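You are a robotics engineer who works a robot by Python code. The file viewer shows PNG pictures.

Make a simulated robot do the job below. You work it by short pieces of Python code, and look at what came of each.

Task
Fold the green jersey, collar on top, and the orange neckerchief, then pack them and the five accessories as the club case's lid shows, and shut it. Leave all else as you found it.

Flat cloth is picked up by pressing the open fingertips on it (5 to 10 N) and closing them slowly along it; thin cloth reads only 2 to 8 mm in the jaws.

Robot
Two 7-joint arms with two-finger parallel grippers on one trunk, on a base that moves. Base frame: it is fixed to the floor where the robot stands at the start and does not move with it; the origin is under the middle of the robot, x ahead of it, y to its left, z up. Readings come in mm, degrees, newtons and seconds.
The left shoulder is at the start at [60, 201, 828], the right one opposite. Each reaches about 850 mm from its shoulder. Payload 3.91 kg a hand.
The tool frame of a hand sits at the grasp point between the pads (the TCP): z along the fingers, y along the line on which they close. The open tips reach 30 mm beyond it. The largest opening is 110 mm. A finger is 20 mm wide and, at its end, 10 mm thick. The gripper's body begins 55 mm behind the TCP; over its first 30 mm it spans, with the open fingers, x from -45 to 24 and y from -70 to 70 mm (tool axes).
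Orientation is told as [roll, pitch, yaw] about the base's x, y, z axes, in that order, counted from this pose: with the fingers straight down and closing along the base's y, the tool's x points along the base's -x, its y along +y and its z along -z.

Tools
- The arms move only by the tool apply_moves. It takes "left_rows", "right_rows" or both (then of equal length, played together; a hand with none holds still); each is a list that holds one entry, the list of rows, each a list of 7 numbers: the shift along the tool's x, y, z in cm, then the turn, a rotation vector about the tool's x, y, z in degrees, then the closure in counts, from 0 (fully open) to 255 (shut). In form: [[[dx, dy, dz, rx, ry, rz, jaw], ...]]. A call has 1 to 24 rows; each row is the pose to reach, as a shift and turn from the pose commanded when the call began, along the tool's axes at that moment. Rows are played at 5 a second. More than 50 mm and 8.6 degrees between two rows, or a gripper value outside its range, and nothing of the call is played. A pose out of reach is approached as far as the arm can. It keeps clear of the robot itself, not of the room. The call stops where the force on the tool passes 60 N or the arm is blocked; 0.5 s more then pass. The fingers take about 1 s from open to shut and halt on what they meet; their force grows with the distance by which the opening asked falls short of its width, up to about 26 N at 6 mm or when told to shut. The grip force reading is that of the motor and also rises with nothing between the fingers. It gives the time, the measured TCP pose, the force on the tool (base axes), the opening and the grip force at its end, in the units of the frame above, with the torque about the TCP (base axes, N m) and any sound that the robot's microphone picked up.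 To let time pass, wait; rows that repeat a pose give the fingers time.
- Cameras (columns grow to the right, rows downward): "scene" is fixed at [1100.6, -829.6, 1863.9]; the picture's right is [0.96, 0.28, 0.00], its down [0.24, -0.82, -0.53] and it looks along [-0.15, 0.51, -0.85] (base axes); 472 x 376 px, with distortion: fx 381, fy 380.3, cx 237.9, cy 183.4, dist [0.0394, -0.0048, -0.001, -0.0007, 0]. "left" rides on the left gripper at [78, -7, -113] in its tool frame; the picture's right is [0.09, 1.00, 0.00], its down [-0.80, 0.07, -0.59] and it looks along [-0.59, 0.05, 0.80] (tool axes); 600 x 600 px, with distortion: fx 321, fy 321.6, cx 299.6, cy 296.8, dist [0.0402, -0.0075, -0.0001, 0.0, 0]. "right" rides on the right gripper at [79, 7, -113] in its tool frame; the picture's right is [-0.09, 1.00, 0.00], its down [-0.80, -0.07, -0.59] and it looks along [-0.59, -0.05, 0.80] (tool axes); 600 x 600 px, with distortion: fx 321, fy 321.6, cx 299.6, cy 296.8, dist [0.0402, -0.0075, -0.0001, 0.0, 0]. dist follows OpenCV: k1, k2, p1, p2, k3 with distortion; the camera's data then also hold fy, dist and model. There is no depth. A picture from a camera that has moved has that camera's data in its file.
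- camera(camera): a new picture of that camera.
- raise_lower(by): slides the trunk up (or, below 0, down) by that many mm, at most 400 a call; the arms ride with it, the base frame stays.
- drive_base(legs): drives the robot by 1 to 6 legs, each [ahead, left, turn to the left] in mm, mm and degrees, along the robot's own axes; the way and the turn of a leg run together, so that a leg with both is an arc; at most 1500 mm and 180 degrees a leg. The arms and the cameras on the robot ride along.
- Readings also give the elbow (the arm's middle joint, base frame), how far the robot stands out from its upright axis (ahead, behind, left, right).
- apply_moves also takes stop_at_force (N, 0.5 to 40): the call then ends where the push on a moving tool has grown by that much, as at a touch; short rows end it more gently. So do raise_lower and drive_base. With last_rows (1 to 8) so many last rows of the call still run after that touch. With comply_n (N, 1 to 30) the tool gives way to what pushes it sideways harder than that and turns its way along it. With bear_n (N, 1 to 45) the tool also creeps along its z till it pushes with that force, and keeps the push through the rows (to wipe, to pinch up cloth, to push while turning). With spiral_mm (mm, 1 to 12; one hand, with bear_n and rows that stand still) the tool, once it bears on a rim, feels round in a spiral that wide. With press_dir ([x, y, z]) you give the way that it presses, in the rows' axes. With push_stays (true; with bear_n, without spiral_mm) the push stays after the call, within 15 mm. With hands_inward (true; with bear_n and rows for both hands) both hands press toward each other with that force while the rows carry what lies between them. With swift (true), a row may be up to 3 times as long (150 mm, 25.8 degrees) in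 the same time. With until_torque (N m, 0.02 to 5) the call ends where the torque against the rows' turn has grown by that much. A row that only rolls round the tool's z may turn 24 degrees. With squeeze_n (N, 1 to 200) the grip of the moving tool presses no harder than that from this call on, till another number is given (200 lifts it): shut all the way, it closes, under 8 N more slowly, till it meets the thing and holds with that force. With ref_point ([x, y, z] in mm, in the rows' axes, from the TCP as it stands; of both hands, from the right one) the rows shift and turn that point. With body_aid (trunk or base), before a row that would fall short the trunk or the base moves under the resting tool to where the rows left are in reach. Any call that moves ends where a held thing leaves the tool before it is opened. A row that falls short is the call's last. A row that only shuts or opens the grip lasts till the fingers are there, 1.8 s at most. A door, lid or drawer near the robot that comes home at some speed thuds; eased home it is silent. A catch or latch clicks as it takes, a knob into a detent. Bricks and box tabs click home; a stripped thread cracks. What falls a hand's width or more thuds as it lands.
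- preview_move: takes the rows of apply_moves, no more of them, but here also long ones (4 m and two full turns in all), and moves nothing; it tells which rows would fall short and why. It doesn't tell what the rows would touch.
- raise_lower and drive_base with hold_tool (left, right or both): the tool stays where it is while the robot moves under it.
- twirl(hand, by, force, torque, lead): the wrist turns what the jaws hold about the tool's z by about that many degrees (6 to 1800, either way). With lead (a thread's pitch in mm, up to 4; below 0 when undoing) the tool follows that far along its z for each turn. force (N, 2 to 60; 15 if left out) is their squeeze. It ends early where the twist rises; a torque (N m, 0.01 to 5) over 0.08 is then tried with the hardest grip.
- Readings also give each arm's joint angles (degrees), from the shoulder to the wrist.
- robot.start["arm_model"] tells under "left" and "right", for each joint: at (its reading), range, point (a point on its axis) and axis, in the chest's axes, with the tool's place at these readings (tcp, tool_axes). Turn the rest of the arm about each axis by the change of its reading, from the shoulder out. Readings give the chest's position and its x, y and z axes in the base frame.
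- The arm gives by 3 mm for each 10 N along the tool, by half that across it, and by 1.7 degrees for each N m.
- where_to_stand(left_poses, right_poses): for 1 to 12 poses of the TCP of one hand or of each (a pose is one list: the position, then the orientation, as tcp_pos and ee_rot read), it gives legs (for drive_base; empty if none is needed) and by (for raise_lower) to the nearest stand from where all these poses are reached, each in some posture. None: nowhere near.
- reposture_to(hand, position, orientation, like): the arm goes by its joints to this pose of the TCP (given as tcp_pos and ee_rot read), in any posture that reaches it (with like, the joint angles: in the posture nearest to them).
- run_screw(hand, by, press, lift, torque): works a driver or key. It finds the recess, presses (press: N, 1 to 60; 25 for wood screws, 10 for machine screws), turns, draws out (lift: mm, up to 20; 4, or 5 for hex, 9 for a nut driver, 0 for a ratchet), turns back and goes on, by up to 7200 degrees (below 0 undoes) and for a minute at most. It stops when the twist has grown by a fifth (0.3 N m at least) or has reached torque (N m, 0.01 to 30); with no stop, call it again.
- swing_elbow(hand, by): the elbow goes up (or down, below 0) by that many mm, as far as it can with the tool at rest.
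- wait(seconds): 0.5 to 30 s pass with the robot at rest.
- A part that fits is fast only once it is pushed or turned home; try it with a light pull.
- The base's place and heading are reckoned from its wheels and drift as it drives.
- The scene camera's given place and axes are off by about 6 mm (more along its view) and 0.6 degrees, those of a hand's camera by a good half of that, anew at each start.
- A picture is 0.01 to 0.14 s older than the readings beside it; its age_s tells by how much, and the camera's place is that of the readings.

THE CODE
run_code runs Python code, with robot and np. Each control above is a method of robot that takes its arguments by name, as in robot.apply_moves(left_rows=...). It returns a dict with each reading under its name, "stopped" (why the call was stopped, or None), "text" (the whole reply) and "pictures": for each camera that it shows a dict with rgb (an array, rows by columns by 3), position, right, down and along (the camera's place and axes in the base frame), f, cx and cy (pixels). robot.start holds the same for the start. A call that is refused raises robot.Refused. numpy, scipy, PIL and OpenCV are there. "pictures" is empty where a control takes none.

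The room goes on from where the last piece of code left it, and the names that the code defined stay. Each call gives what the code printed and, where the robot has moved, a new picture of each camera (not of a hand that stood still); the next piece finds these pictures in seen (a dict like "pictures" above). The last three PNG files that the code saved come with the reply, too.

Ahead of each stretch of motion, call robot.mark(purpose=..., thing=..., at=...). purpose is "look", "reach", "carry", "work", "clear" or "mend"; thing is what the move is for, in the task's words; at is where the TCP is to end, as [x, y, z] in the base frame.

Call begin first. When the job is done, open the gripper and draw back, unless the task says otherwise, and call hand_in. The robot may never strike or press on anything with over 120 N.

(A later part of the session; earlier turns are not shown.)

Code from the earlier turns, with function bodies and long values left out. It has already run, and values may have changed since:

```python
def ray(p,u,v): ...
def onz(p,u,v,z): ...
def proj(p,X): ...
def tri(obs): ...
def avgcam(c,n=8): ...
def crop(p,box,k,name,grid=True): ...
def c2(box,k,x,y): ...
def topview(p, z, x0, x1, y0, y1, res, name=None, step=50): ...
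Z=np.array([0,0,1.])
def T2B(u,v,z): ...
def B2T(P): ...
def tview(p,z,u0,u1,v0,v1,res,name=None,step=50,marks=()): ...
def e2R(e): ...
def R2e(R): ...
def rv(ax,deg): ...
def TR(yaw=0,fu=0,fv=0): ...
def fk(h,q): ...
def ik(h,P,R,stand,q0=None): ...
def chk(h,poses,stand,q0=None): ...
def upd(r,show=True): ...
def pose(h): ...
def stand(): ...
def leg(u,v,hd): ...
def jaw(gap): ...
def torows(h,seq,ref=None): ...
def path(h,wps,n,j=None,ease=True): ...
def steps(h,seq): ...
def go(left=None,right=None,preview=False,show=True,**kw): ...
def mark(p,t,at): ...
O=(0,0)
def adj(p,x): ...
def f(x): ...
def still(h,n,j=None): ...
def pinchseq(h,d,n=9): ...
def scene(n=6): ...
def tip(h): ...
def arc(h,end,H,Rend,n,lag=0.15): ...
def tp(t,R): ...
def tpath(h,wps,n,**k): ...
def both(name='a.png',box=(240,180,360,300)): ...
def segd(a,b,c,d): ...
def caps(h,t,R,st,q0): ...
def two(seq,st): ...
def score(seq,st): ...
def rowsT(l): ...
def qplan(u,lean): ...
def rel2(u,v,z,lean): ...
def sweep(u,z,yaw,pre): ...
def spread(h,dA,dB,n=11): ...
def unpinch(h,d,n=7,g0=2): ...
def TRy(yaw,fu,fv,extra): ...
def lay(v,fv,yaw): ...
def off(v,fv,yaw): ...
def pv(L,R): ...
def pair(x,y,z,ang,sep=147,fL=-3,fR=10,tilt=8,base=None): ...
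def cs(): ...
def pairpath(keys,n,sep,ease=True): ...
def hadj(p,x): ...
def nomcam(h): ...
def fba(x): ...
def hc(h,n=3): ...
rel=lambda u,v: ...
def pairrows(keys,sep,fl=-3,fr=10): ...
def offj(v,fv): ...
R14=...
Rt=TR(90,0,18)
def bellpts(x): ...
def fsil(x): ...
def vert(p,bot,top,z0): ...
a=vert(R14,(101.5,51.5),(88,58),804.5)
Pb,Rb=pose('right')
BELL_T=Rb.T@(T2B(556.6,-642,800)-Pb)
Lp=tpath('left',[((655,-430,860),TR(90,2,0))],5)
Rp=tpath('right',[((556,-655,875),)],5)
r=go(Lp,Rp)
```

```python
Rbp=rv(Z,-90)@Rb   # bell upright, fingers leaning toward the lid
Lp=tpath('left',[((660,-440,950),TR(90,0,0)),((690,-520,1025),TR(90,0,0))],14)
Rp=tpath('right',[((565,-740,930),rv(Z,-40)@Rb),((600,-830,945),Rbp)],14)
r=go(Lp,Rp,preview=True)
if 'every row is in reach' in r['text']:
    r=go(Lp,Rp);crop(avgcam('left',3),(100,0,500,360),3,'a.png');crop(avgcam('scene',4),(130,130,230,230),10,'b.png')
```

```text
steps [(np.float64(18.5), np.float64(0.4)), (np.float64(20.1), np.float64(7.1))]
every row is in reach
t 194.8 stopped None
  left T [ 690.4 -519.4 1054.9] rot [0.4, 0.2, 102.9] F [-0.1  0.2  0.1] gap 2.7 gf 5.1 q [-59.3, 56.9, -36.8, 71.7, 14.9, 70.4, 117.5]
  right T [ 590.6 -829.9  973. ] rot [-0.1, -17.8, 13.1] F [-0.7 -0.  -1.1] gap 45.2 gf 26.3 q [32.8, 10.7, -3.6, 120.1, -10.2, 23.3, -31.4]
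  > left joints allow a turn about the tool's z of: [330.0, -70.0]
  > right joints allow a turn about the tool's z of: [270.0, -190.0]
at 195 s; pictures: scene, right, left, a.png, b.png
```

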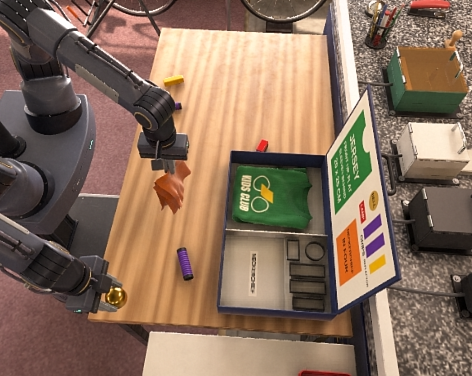

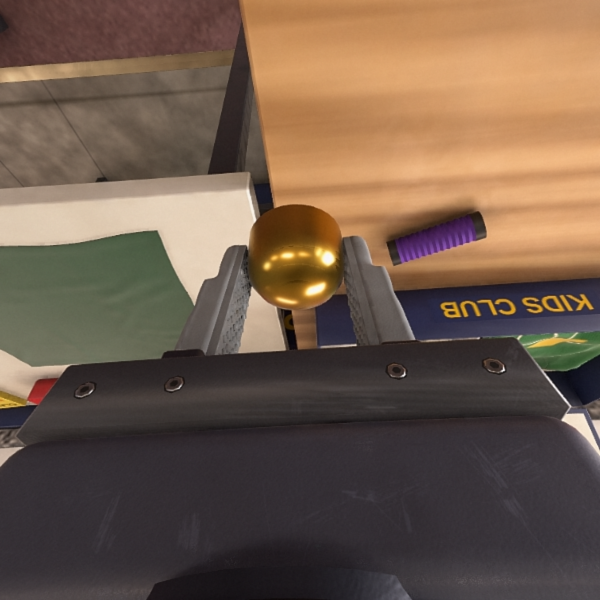

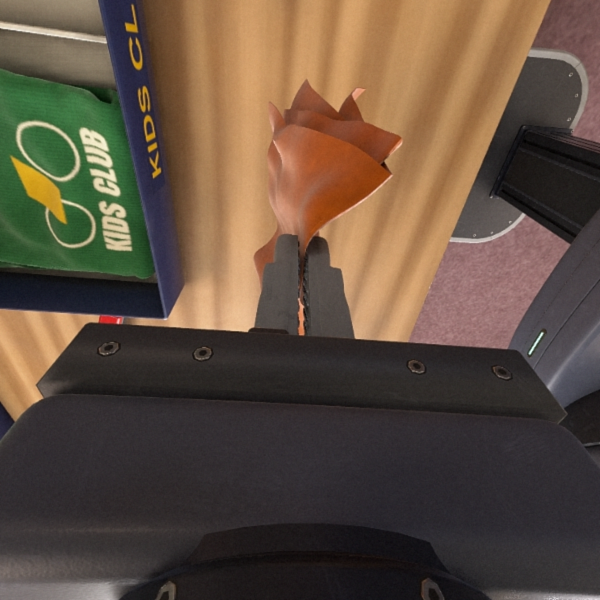

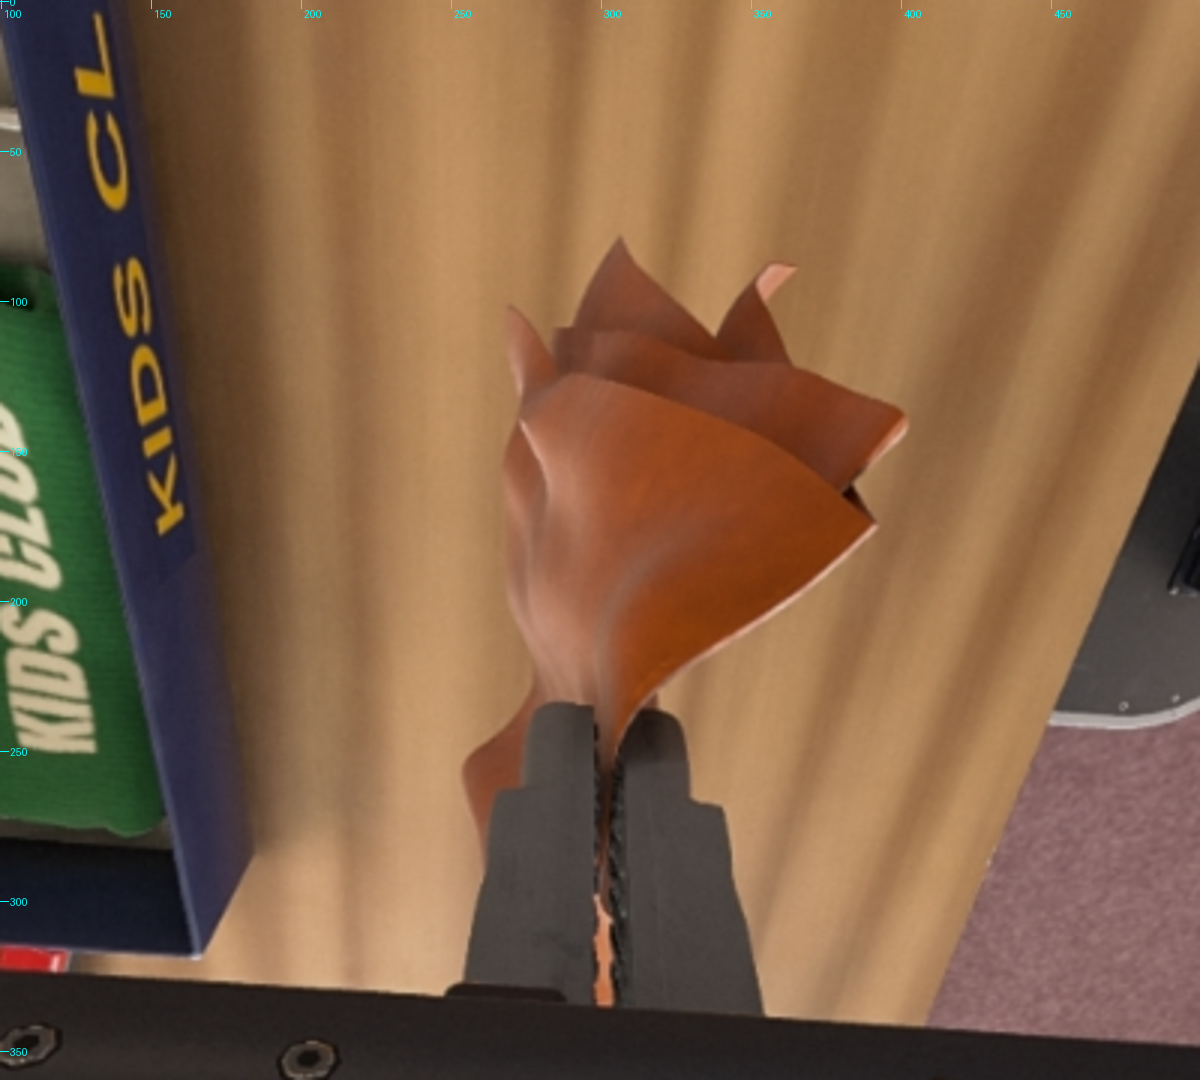

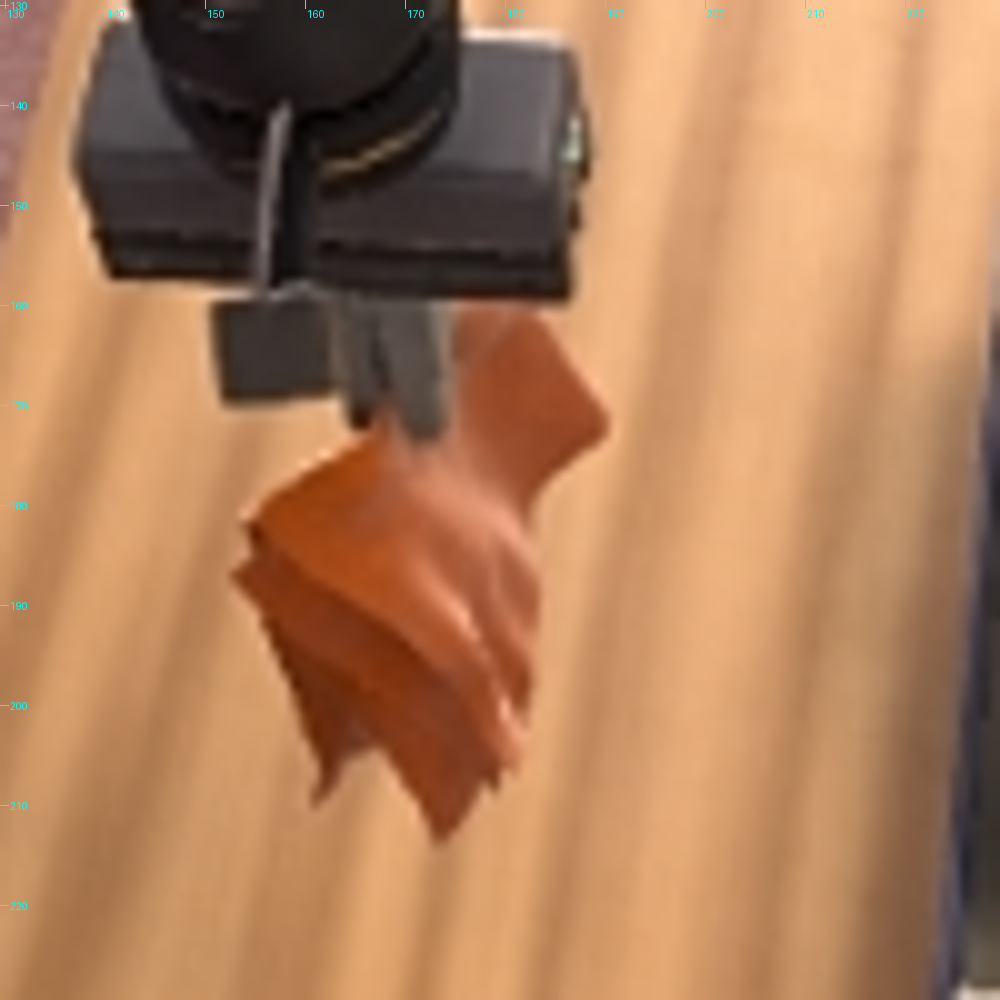

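```python
upd(robot.drive_base(legs=[leg(480,-520,0)]));s=stand();print(s,tip('left'),tip('right'))
L17=hc('left');R17=hc('right');S=scene()
tview(L17,822,800,1200,-860,-500,0.4,'a.png');tview(R17,804.5,800,1200,-900,-540,0.4,'b.png');crop(L17,(0,0,600,360),2,'c.png')
```

```text
t 201.5 stopped stopped in leg 1: the robot was blocked (the scanner: something stands in the base's way); the commanded pose is now the measured one
  left T [ 925.6 -614.9 1054.8] rot [0.4, 0.2, 102.8] F [ 0.3  0.2 -0.1] gap 2.7 gf 4.5 q [-59.2, 57.0, -36.8, 71.6, 14.9, 70.4, 117.5]
  right T [ 825.4 -925.1  973.5] rot [-0.1, -17.8, 13.0] F [-0.4  0.1 -0.8] gap 45.2 gf 26.1 q [32.8, 10.6, -3.7, 120.1, -10.2, 23.4, -31.3]
  > stops so far: 1
  > stopped in leg 1: the robot was blocked (the scanner: something stands in the base's way); the commanded pose is now the measured one
(np.float64(458.38695385610276), np.float64(-513.6647258032452), np.float64(0.0), 1109.0) [ 925.3 -615.  1024.8] [ 834.5 -925.1  944.9]
at 202 s; pictures: scene, right, left, a.png, b.png, c.png
```

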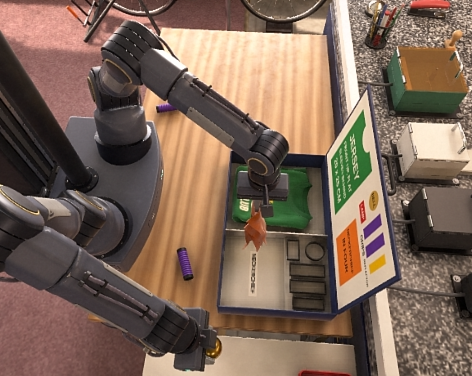

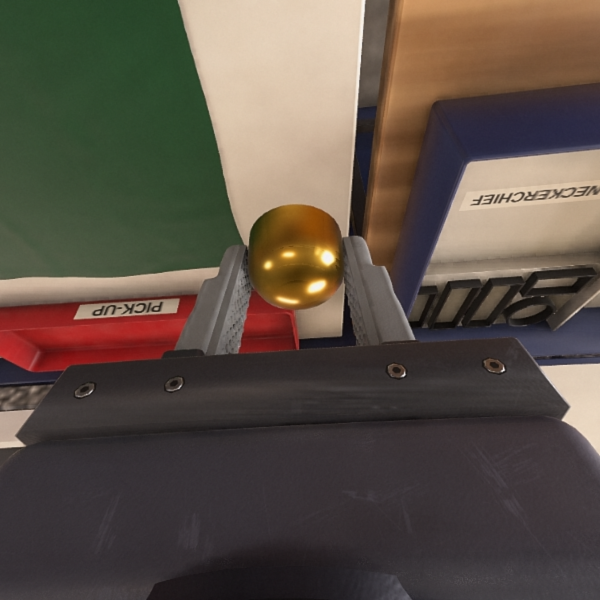

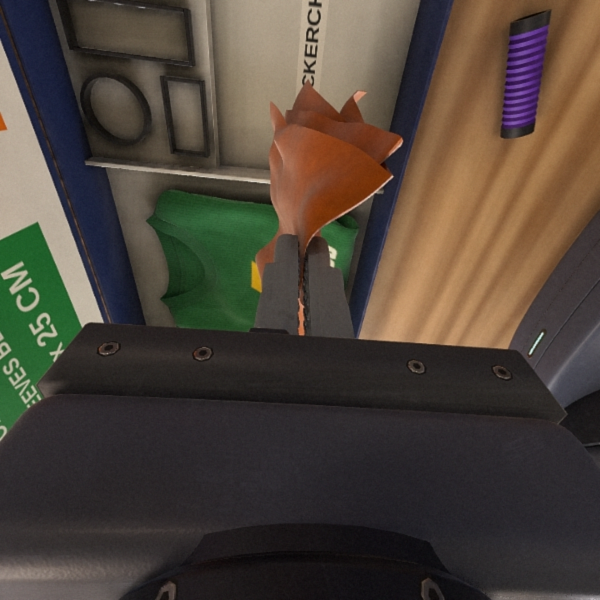

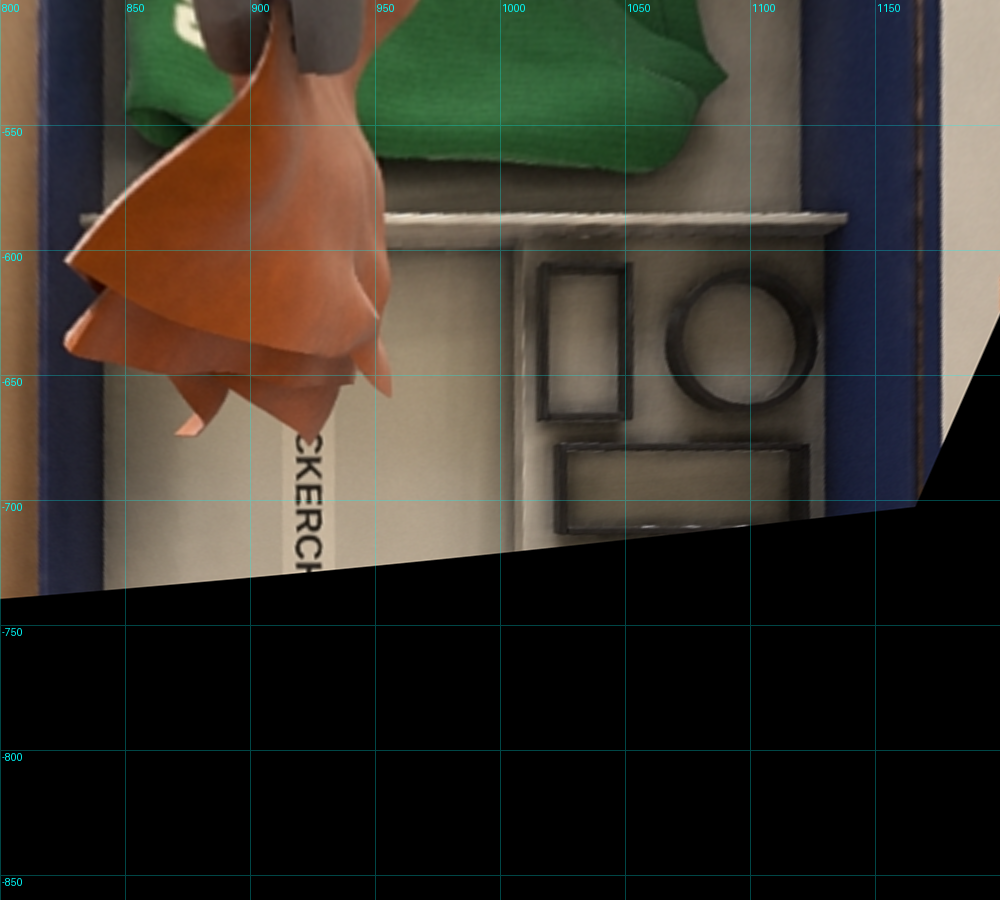

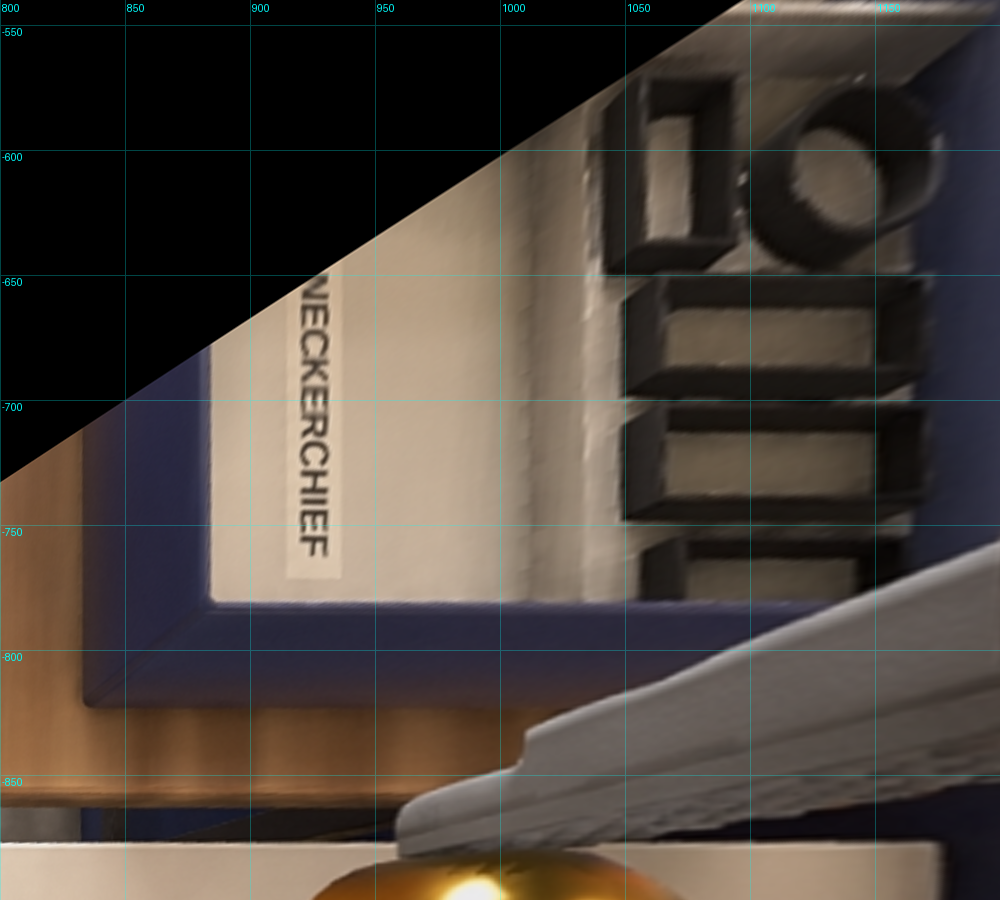

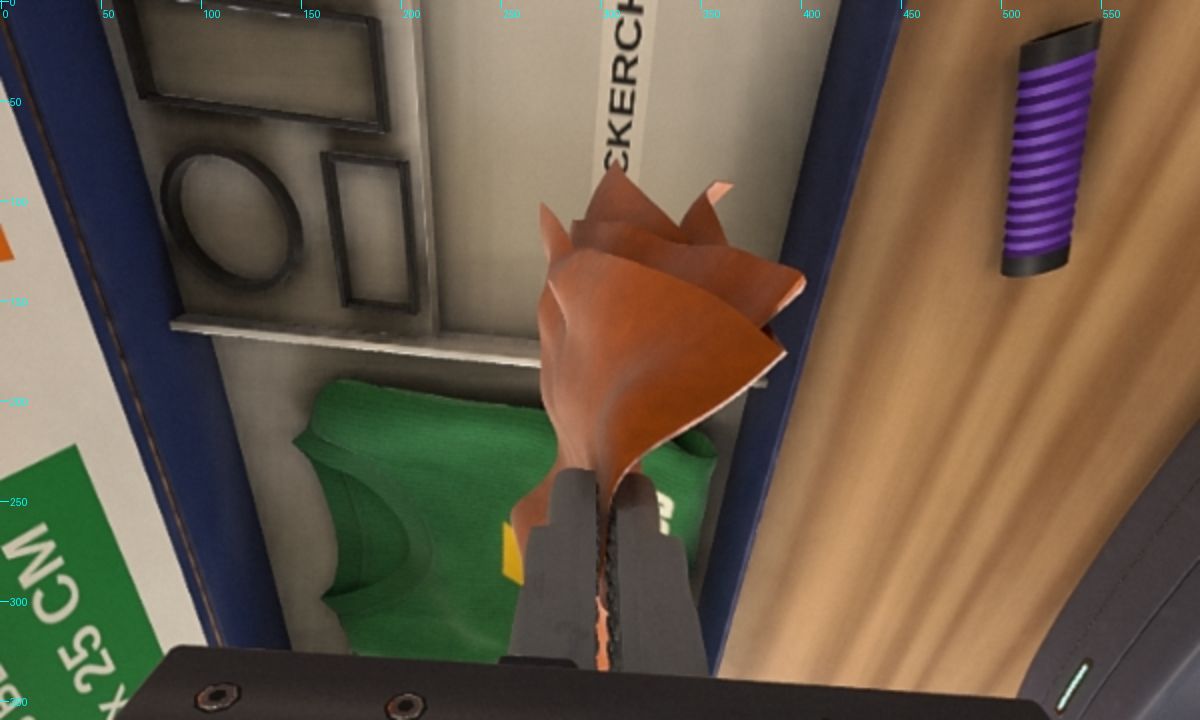

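```python
Lp=tpath('left',[((1010,-680,1000),TR(90,14,0)),((1088,-704,965),TR(90,22,0)),((1070,-704,925),TR(90,22,0)),((1020,-704,897),TR(90,22,0)),((960,-704,876),TR(90,20,0)),((915,-704,852),TR(90,14,0)),((893,-704,822),TR(90,8,0))],24)
r=go(Lp,preview=True)
if 'every row is in reach' in r['text']:
    mark('carry','orange neckerchief',B2T(Lp[-1][0]))
    r=go(Lp);print(tip('left'))
    L18=hc('left');S=scene();crop(L18,(0,0,500,360),3,'a.png');crop(S,(210,210,340,325),8,'b.png')
```

```text
steps [(np.float64(24.0), np.float64(3.0))]
every row is in reach
t 206.8 stopped None
  left T [ 888.7 -703.7  852.1] rot [-8.0, -0.1, 102.4] F [0.2 0.3 0.2] gap 2.7 gf 4.6 q [-63.8, 80.3, -30.1, 73.8, 17.7, 41.4, 128.6]
  right T [ 825.5 -925.2  973.5] rot [-0.1, -17.8, 13.0] F [-0.2 -0.3 -0.6] gap 45.2 gf 26.2 q [32.7, 10.6, -3.7, 120.1, -10.3, 23.4, -31.2]
  > left joints allow a turn about the tool's z of: [350.0, -60.0]
  > stops so far: 1
[ 892.9 -703.7  822.4]
at 207 s; pictures: scene, left, a.png, b.png
```

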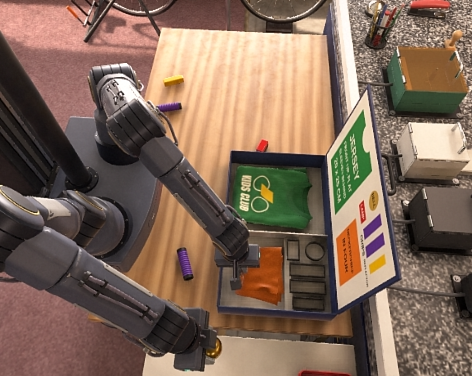

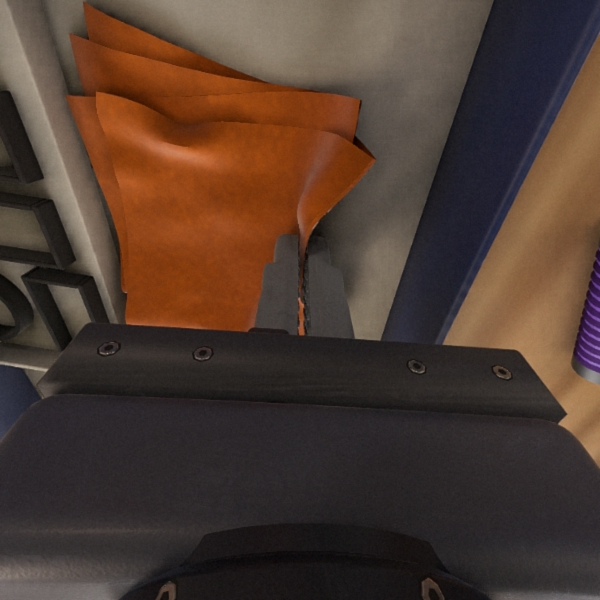

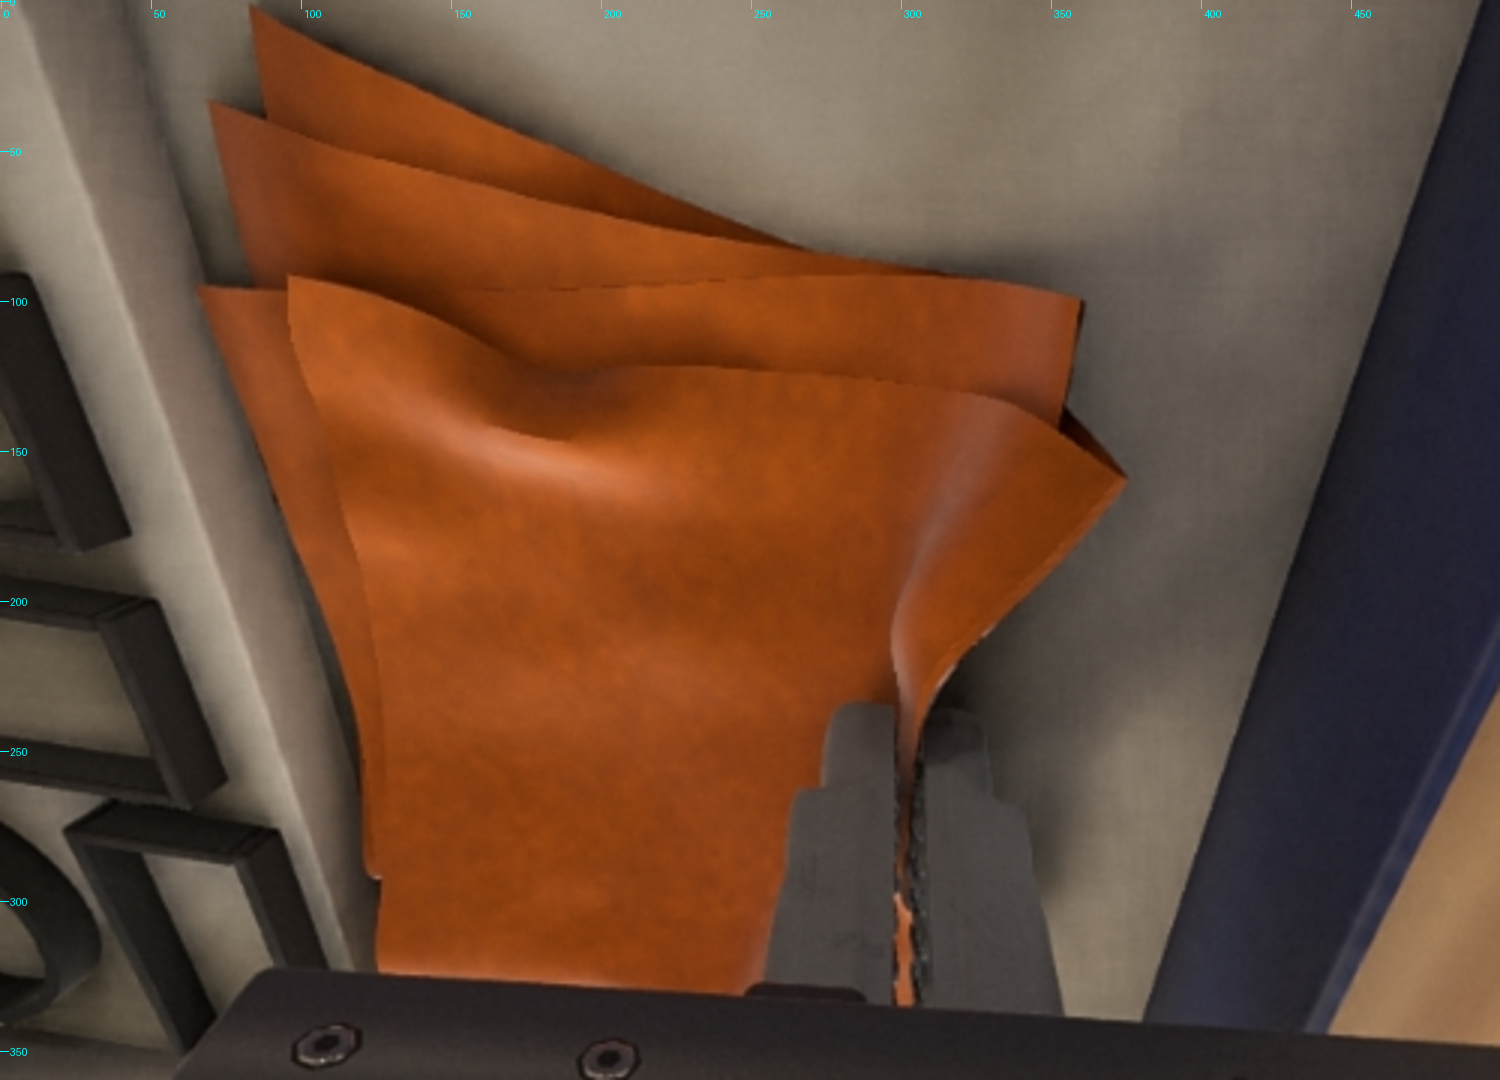

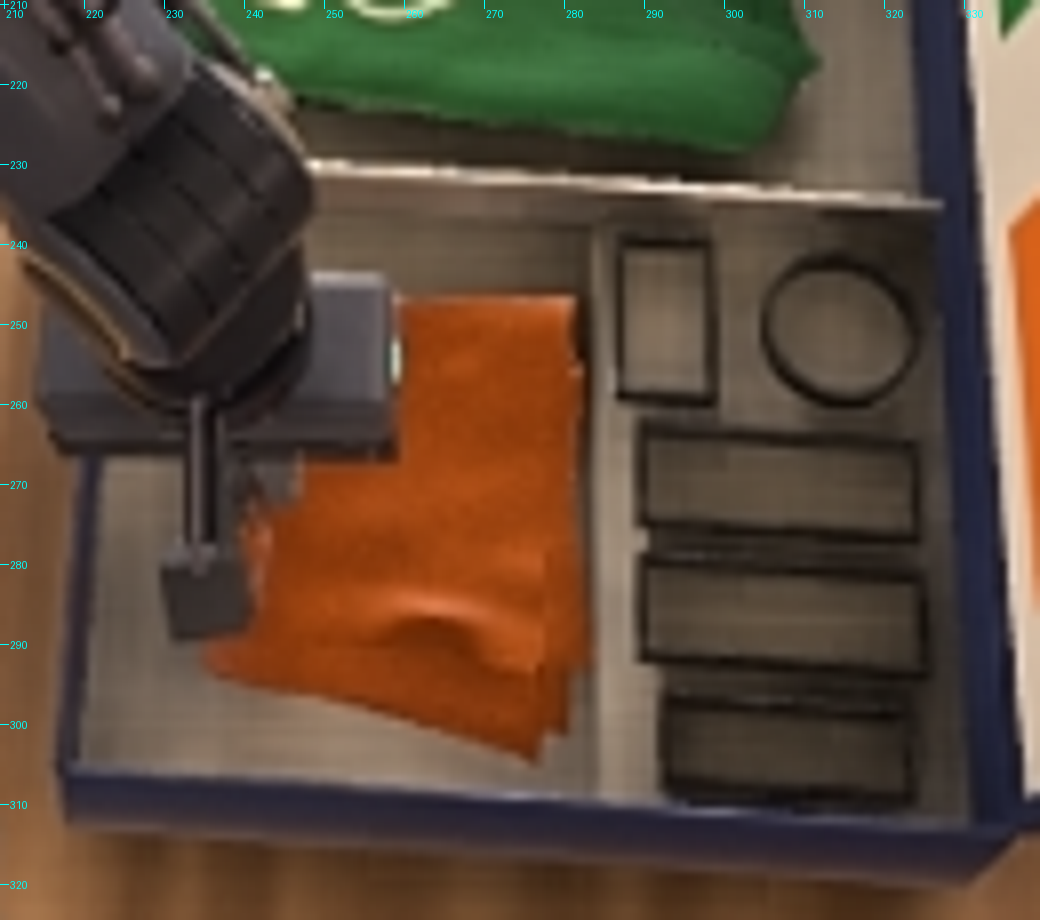

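```python
for n,(x,y) in {'c1':(250,4),'c2':(208,100),'c3':(198,286),'c4':(289,275),'fold1':(1082,299),'fold2':(1127,479)}.items(): print(n,B2T(onz(L18,*c2(O,3,x,y),807)))
Lp=tpath('left',[((887,-703,812),TR(90,6,0),255,2),((879,-703,813),TR(90,4,0),jaw(22),4),((876,-703,822),TR(90,2,0),jaw(30),6),((885,-700,870),TR(90,0,0),jaw(30),8),((925,-670,945),TR(90,0,0),jaw(40),12)],12,ease=False)
r=go(Lp,preview=True)
if 'every row is in reach' in r['text']:
    go(Lp[:2],show=False)
    mark('clear','orange neckerchief',B2T(Lp[-1][0]))
    r=go(Lp[2:]);print(tip('left'))
    L19=hc('left');S=scene();crop(S,(210,210,340,325),8,'b.png');tview(L19,808,800,1100,-850,-570,0.3,'a.png')
```

```text
c1 [ 988.6 -790.5  807. ]
c2 [ 998.1 -780.2  807. ]
c3 [1008.  -757.9  807. ]
c4 [ 992.9 -761.   807. ]
fold1 [ 876.5 -770.4  807. ]
fold2 [ 865.3 -748.7  807. ]
steps [(np.float64(28.3), np.float64(1.0))]
every row is in reach
t 210.4 stopped None
  left T [ 924.2 -669.8  973.8] rot [0.2, 0.0, 102.6] F [ 0.   0.  -0.1] gap 40.7 gf 0.1 q [-57.4, 68.1, -30.8, 66.6, 15.1, 63.8, 122.8]
  right T [ 825.3 -925.3  973.5] rot [0.0, -17.8, 13.0] F [-0.4 -0.1 -0.8] gap 45.2 gf 26.4 q [32.8, 10.6, -3.7, 120.1, -10.2, 23.4, -31.3]
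  > left joints allow a turn about the tool's z of: [330.0, -60.0]
  > stops so far: 1
[ 924.1 -669.8  943.8]
at 210 s; pictures: scene, left, b.png, a.png
```

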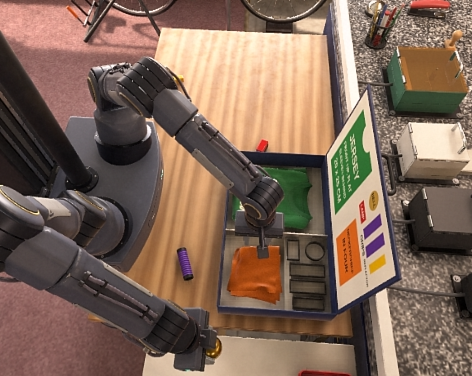

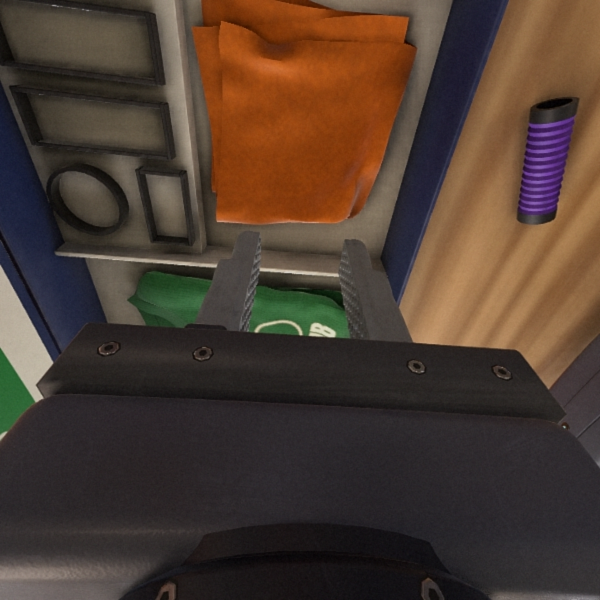

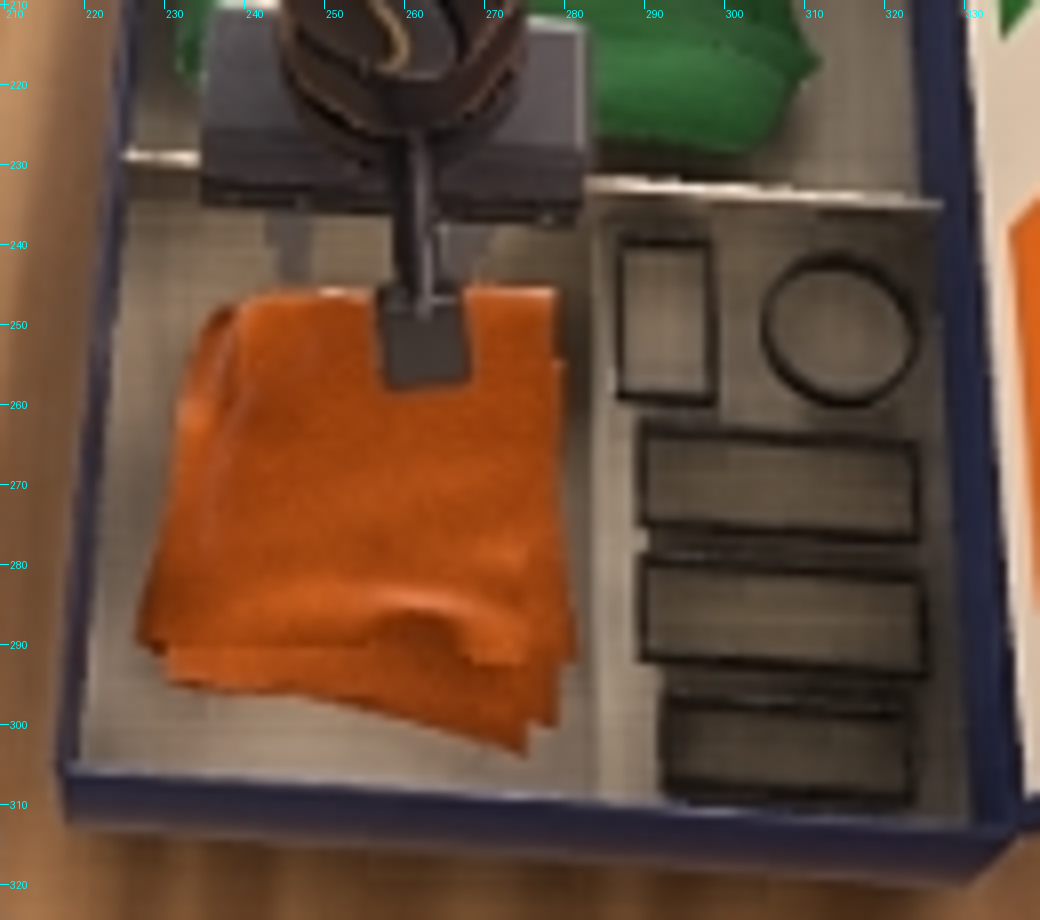

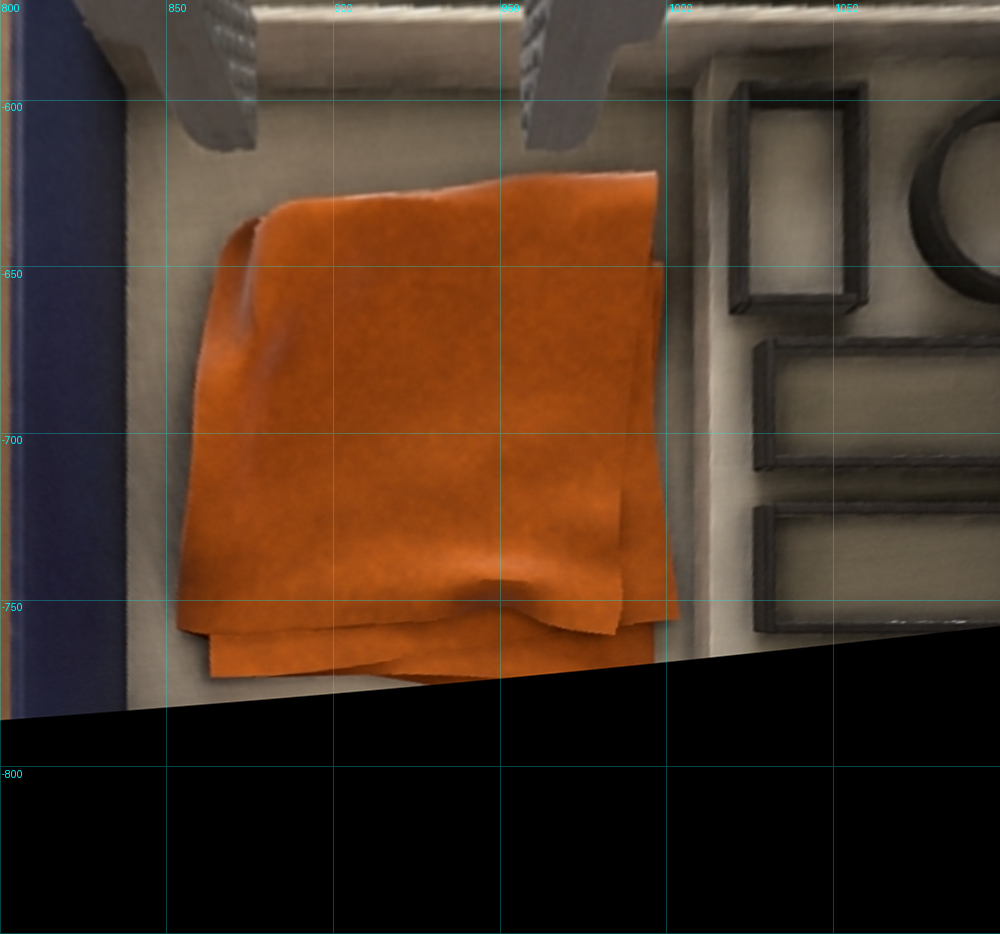

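```python
tview(L19,832.7,1000,1140,-770,-590,0.16,'a.png',step=10);tview(L17,832.7,1000,1140,-730,-590,0.16,'b.png',step=10);tview(R17,832.7,1000,1140,-830,-590,0.2,'c.png',step=10);
```

```text
at 210 s; pictures: a.png, b.png, c.png
```

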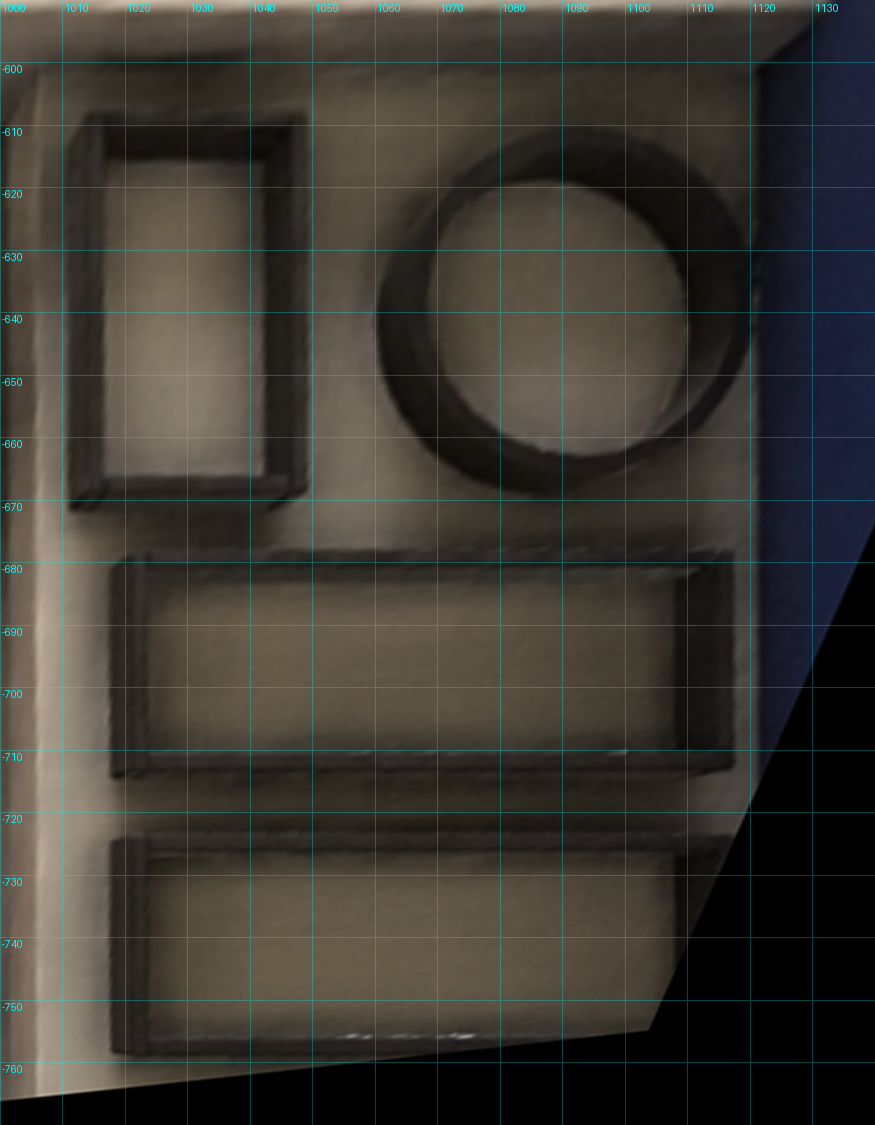

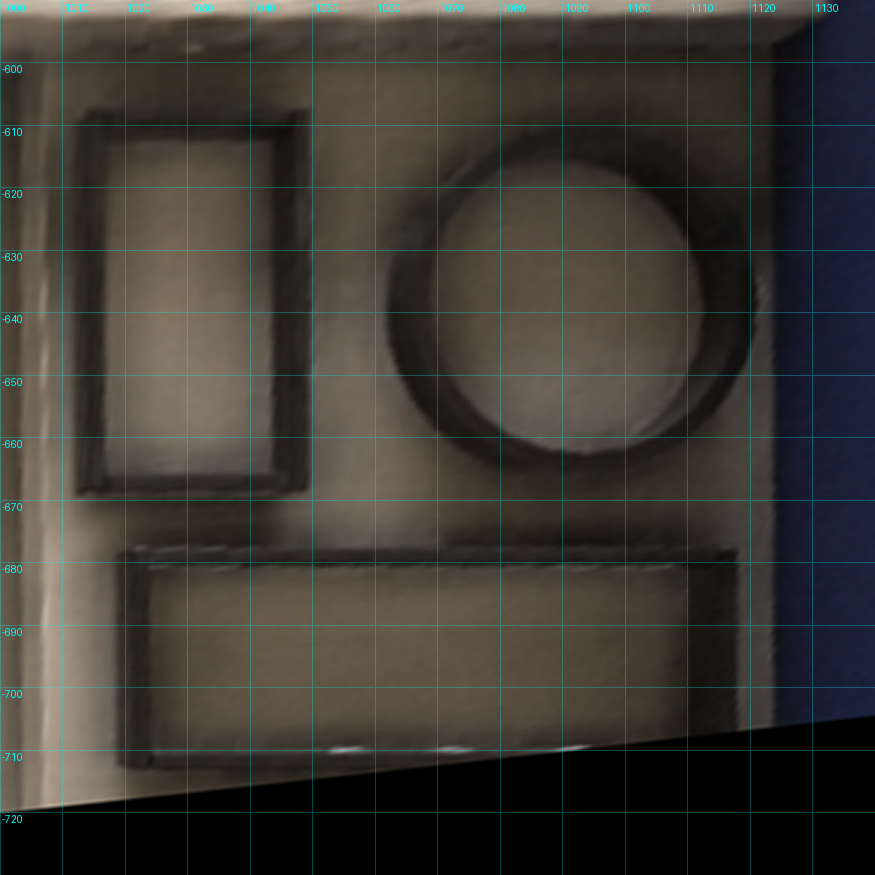

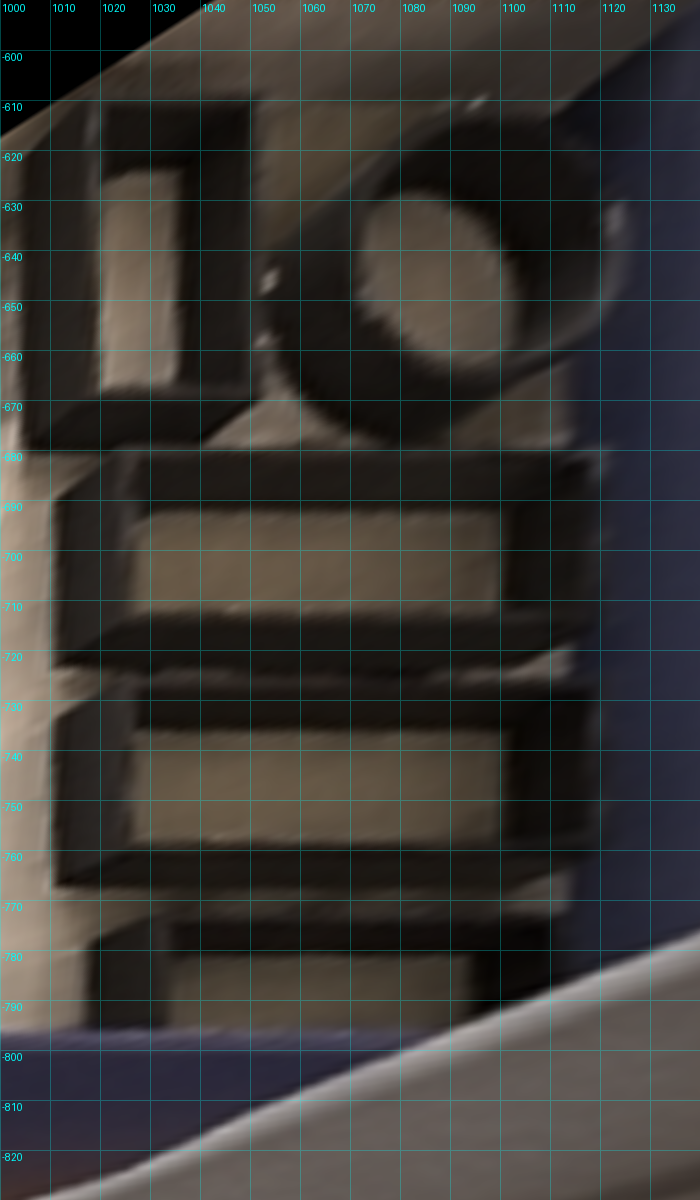

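```python
def held(T,obj,R):
    "TCP place (T frame) that puts the held point T (tool axes) at obj"
    return tuple(np.array(obj,float)-B2T(R@T))
Rp=path('right',[(held(BELL_T,(950,-830,925),Rbp),Rbp),(held(BELL_T,(1070,-670,905),Rbp),Rbp),(held(BELL_T,(1093.5,-638,868),Rbp),Rbp)],15)
Lp=tpath('left',[((925,-450,945),TR(78),jaw(50)),((938,-290,915),TR(68),jaw(52)),((938,-275,880),TR(68),jaw(52))],15)
r=go(Lp,Rp,preview=True)
if 'every row is in reach' in r['text']:
    mark('carry','bell',held(BELL_T,(1093.5,-638,823),Rbp))
    r=go(Lp,Rp)
    R20=hc('right',5);L20=hc('left');crop(R20,(160,90,440,330),5,'a.png');tview(R20,832.7,1000,1140,-720,-580,0.16,'b.png',step=10);crop(L20,(180,90,420,330),4,'c.png')
```

```text
steps [(np.float64(35.0), np.float64(1.9)), (np.float64(31.1), np.float64(0.1))]
every row is in reach
t 214.5 stopped None
  left T [ 939.  -275.3  910.2] rot [0.1, 0.1, 80.7] F [0.  0.1 0.2] gap 50.5 gf 0.1 q [-18.0, 44.4, -31.1, 99.8, 2.1, 38.4, 61.4]
  right T [1085.2 -638.5  909.9] rot [-0.4, -18.2, 13.1] F [-0.3  0.1 -1.1] gap 45.2 gf 26.1 q [-15.7, 56.8, -12.6, 78.1, -22.6, 32.3, 24.2]
  > left joints allow a turn about the tool's z of: [280.0, -160.0]
  > right joints allow a turn about the tool's z of: [200.0, -220.0]
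  > stops so far: 1
at 214 s; pictures: scene, right, left, a.png, b.png, c.png
```

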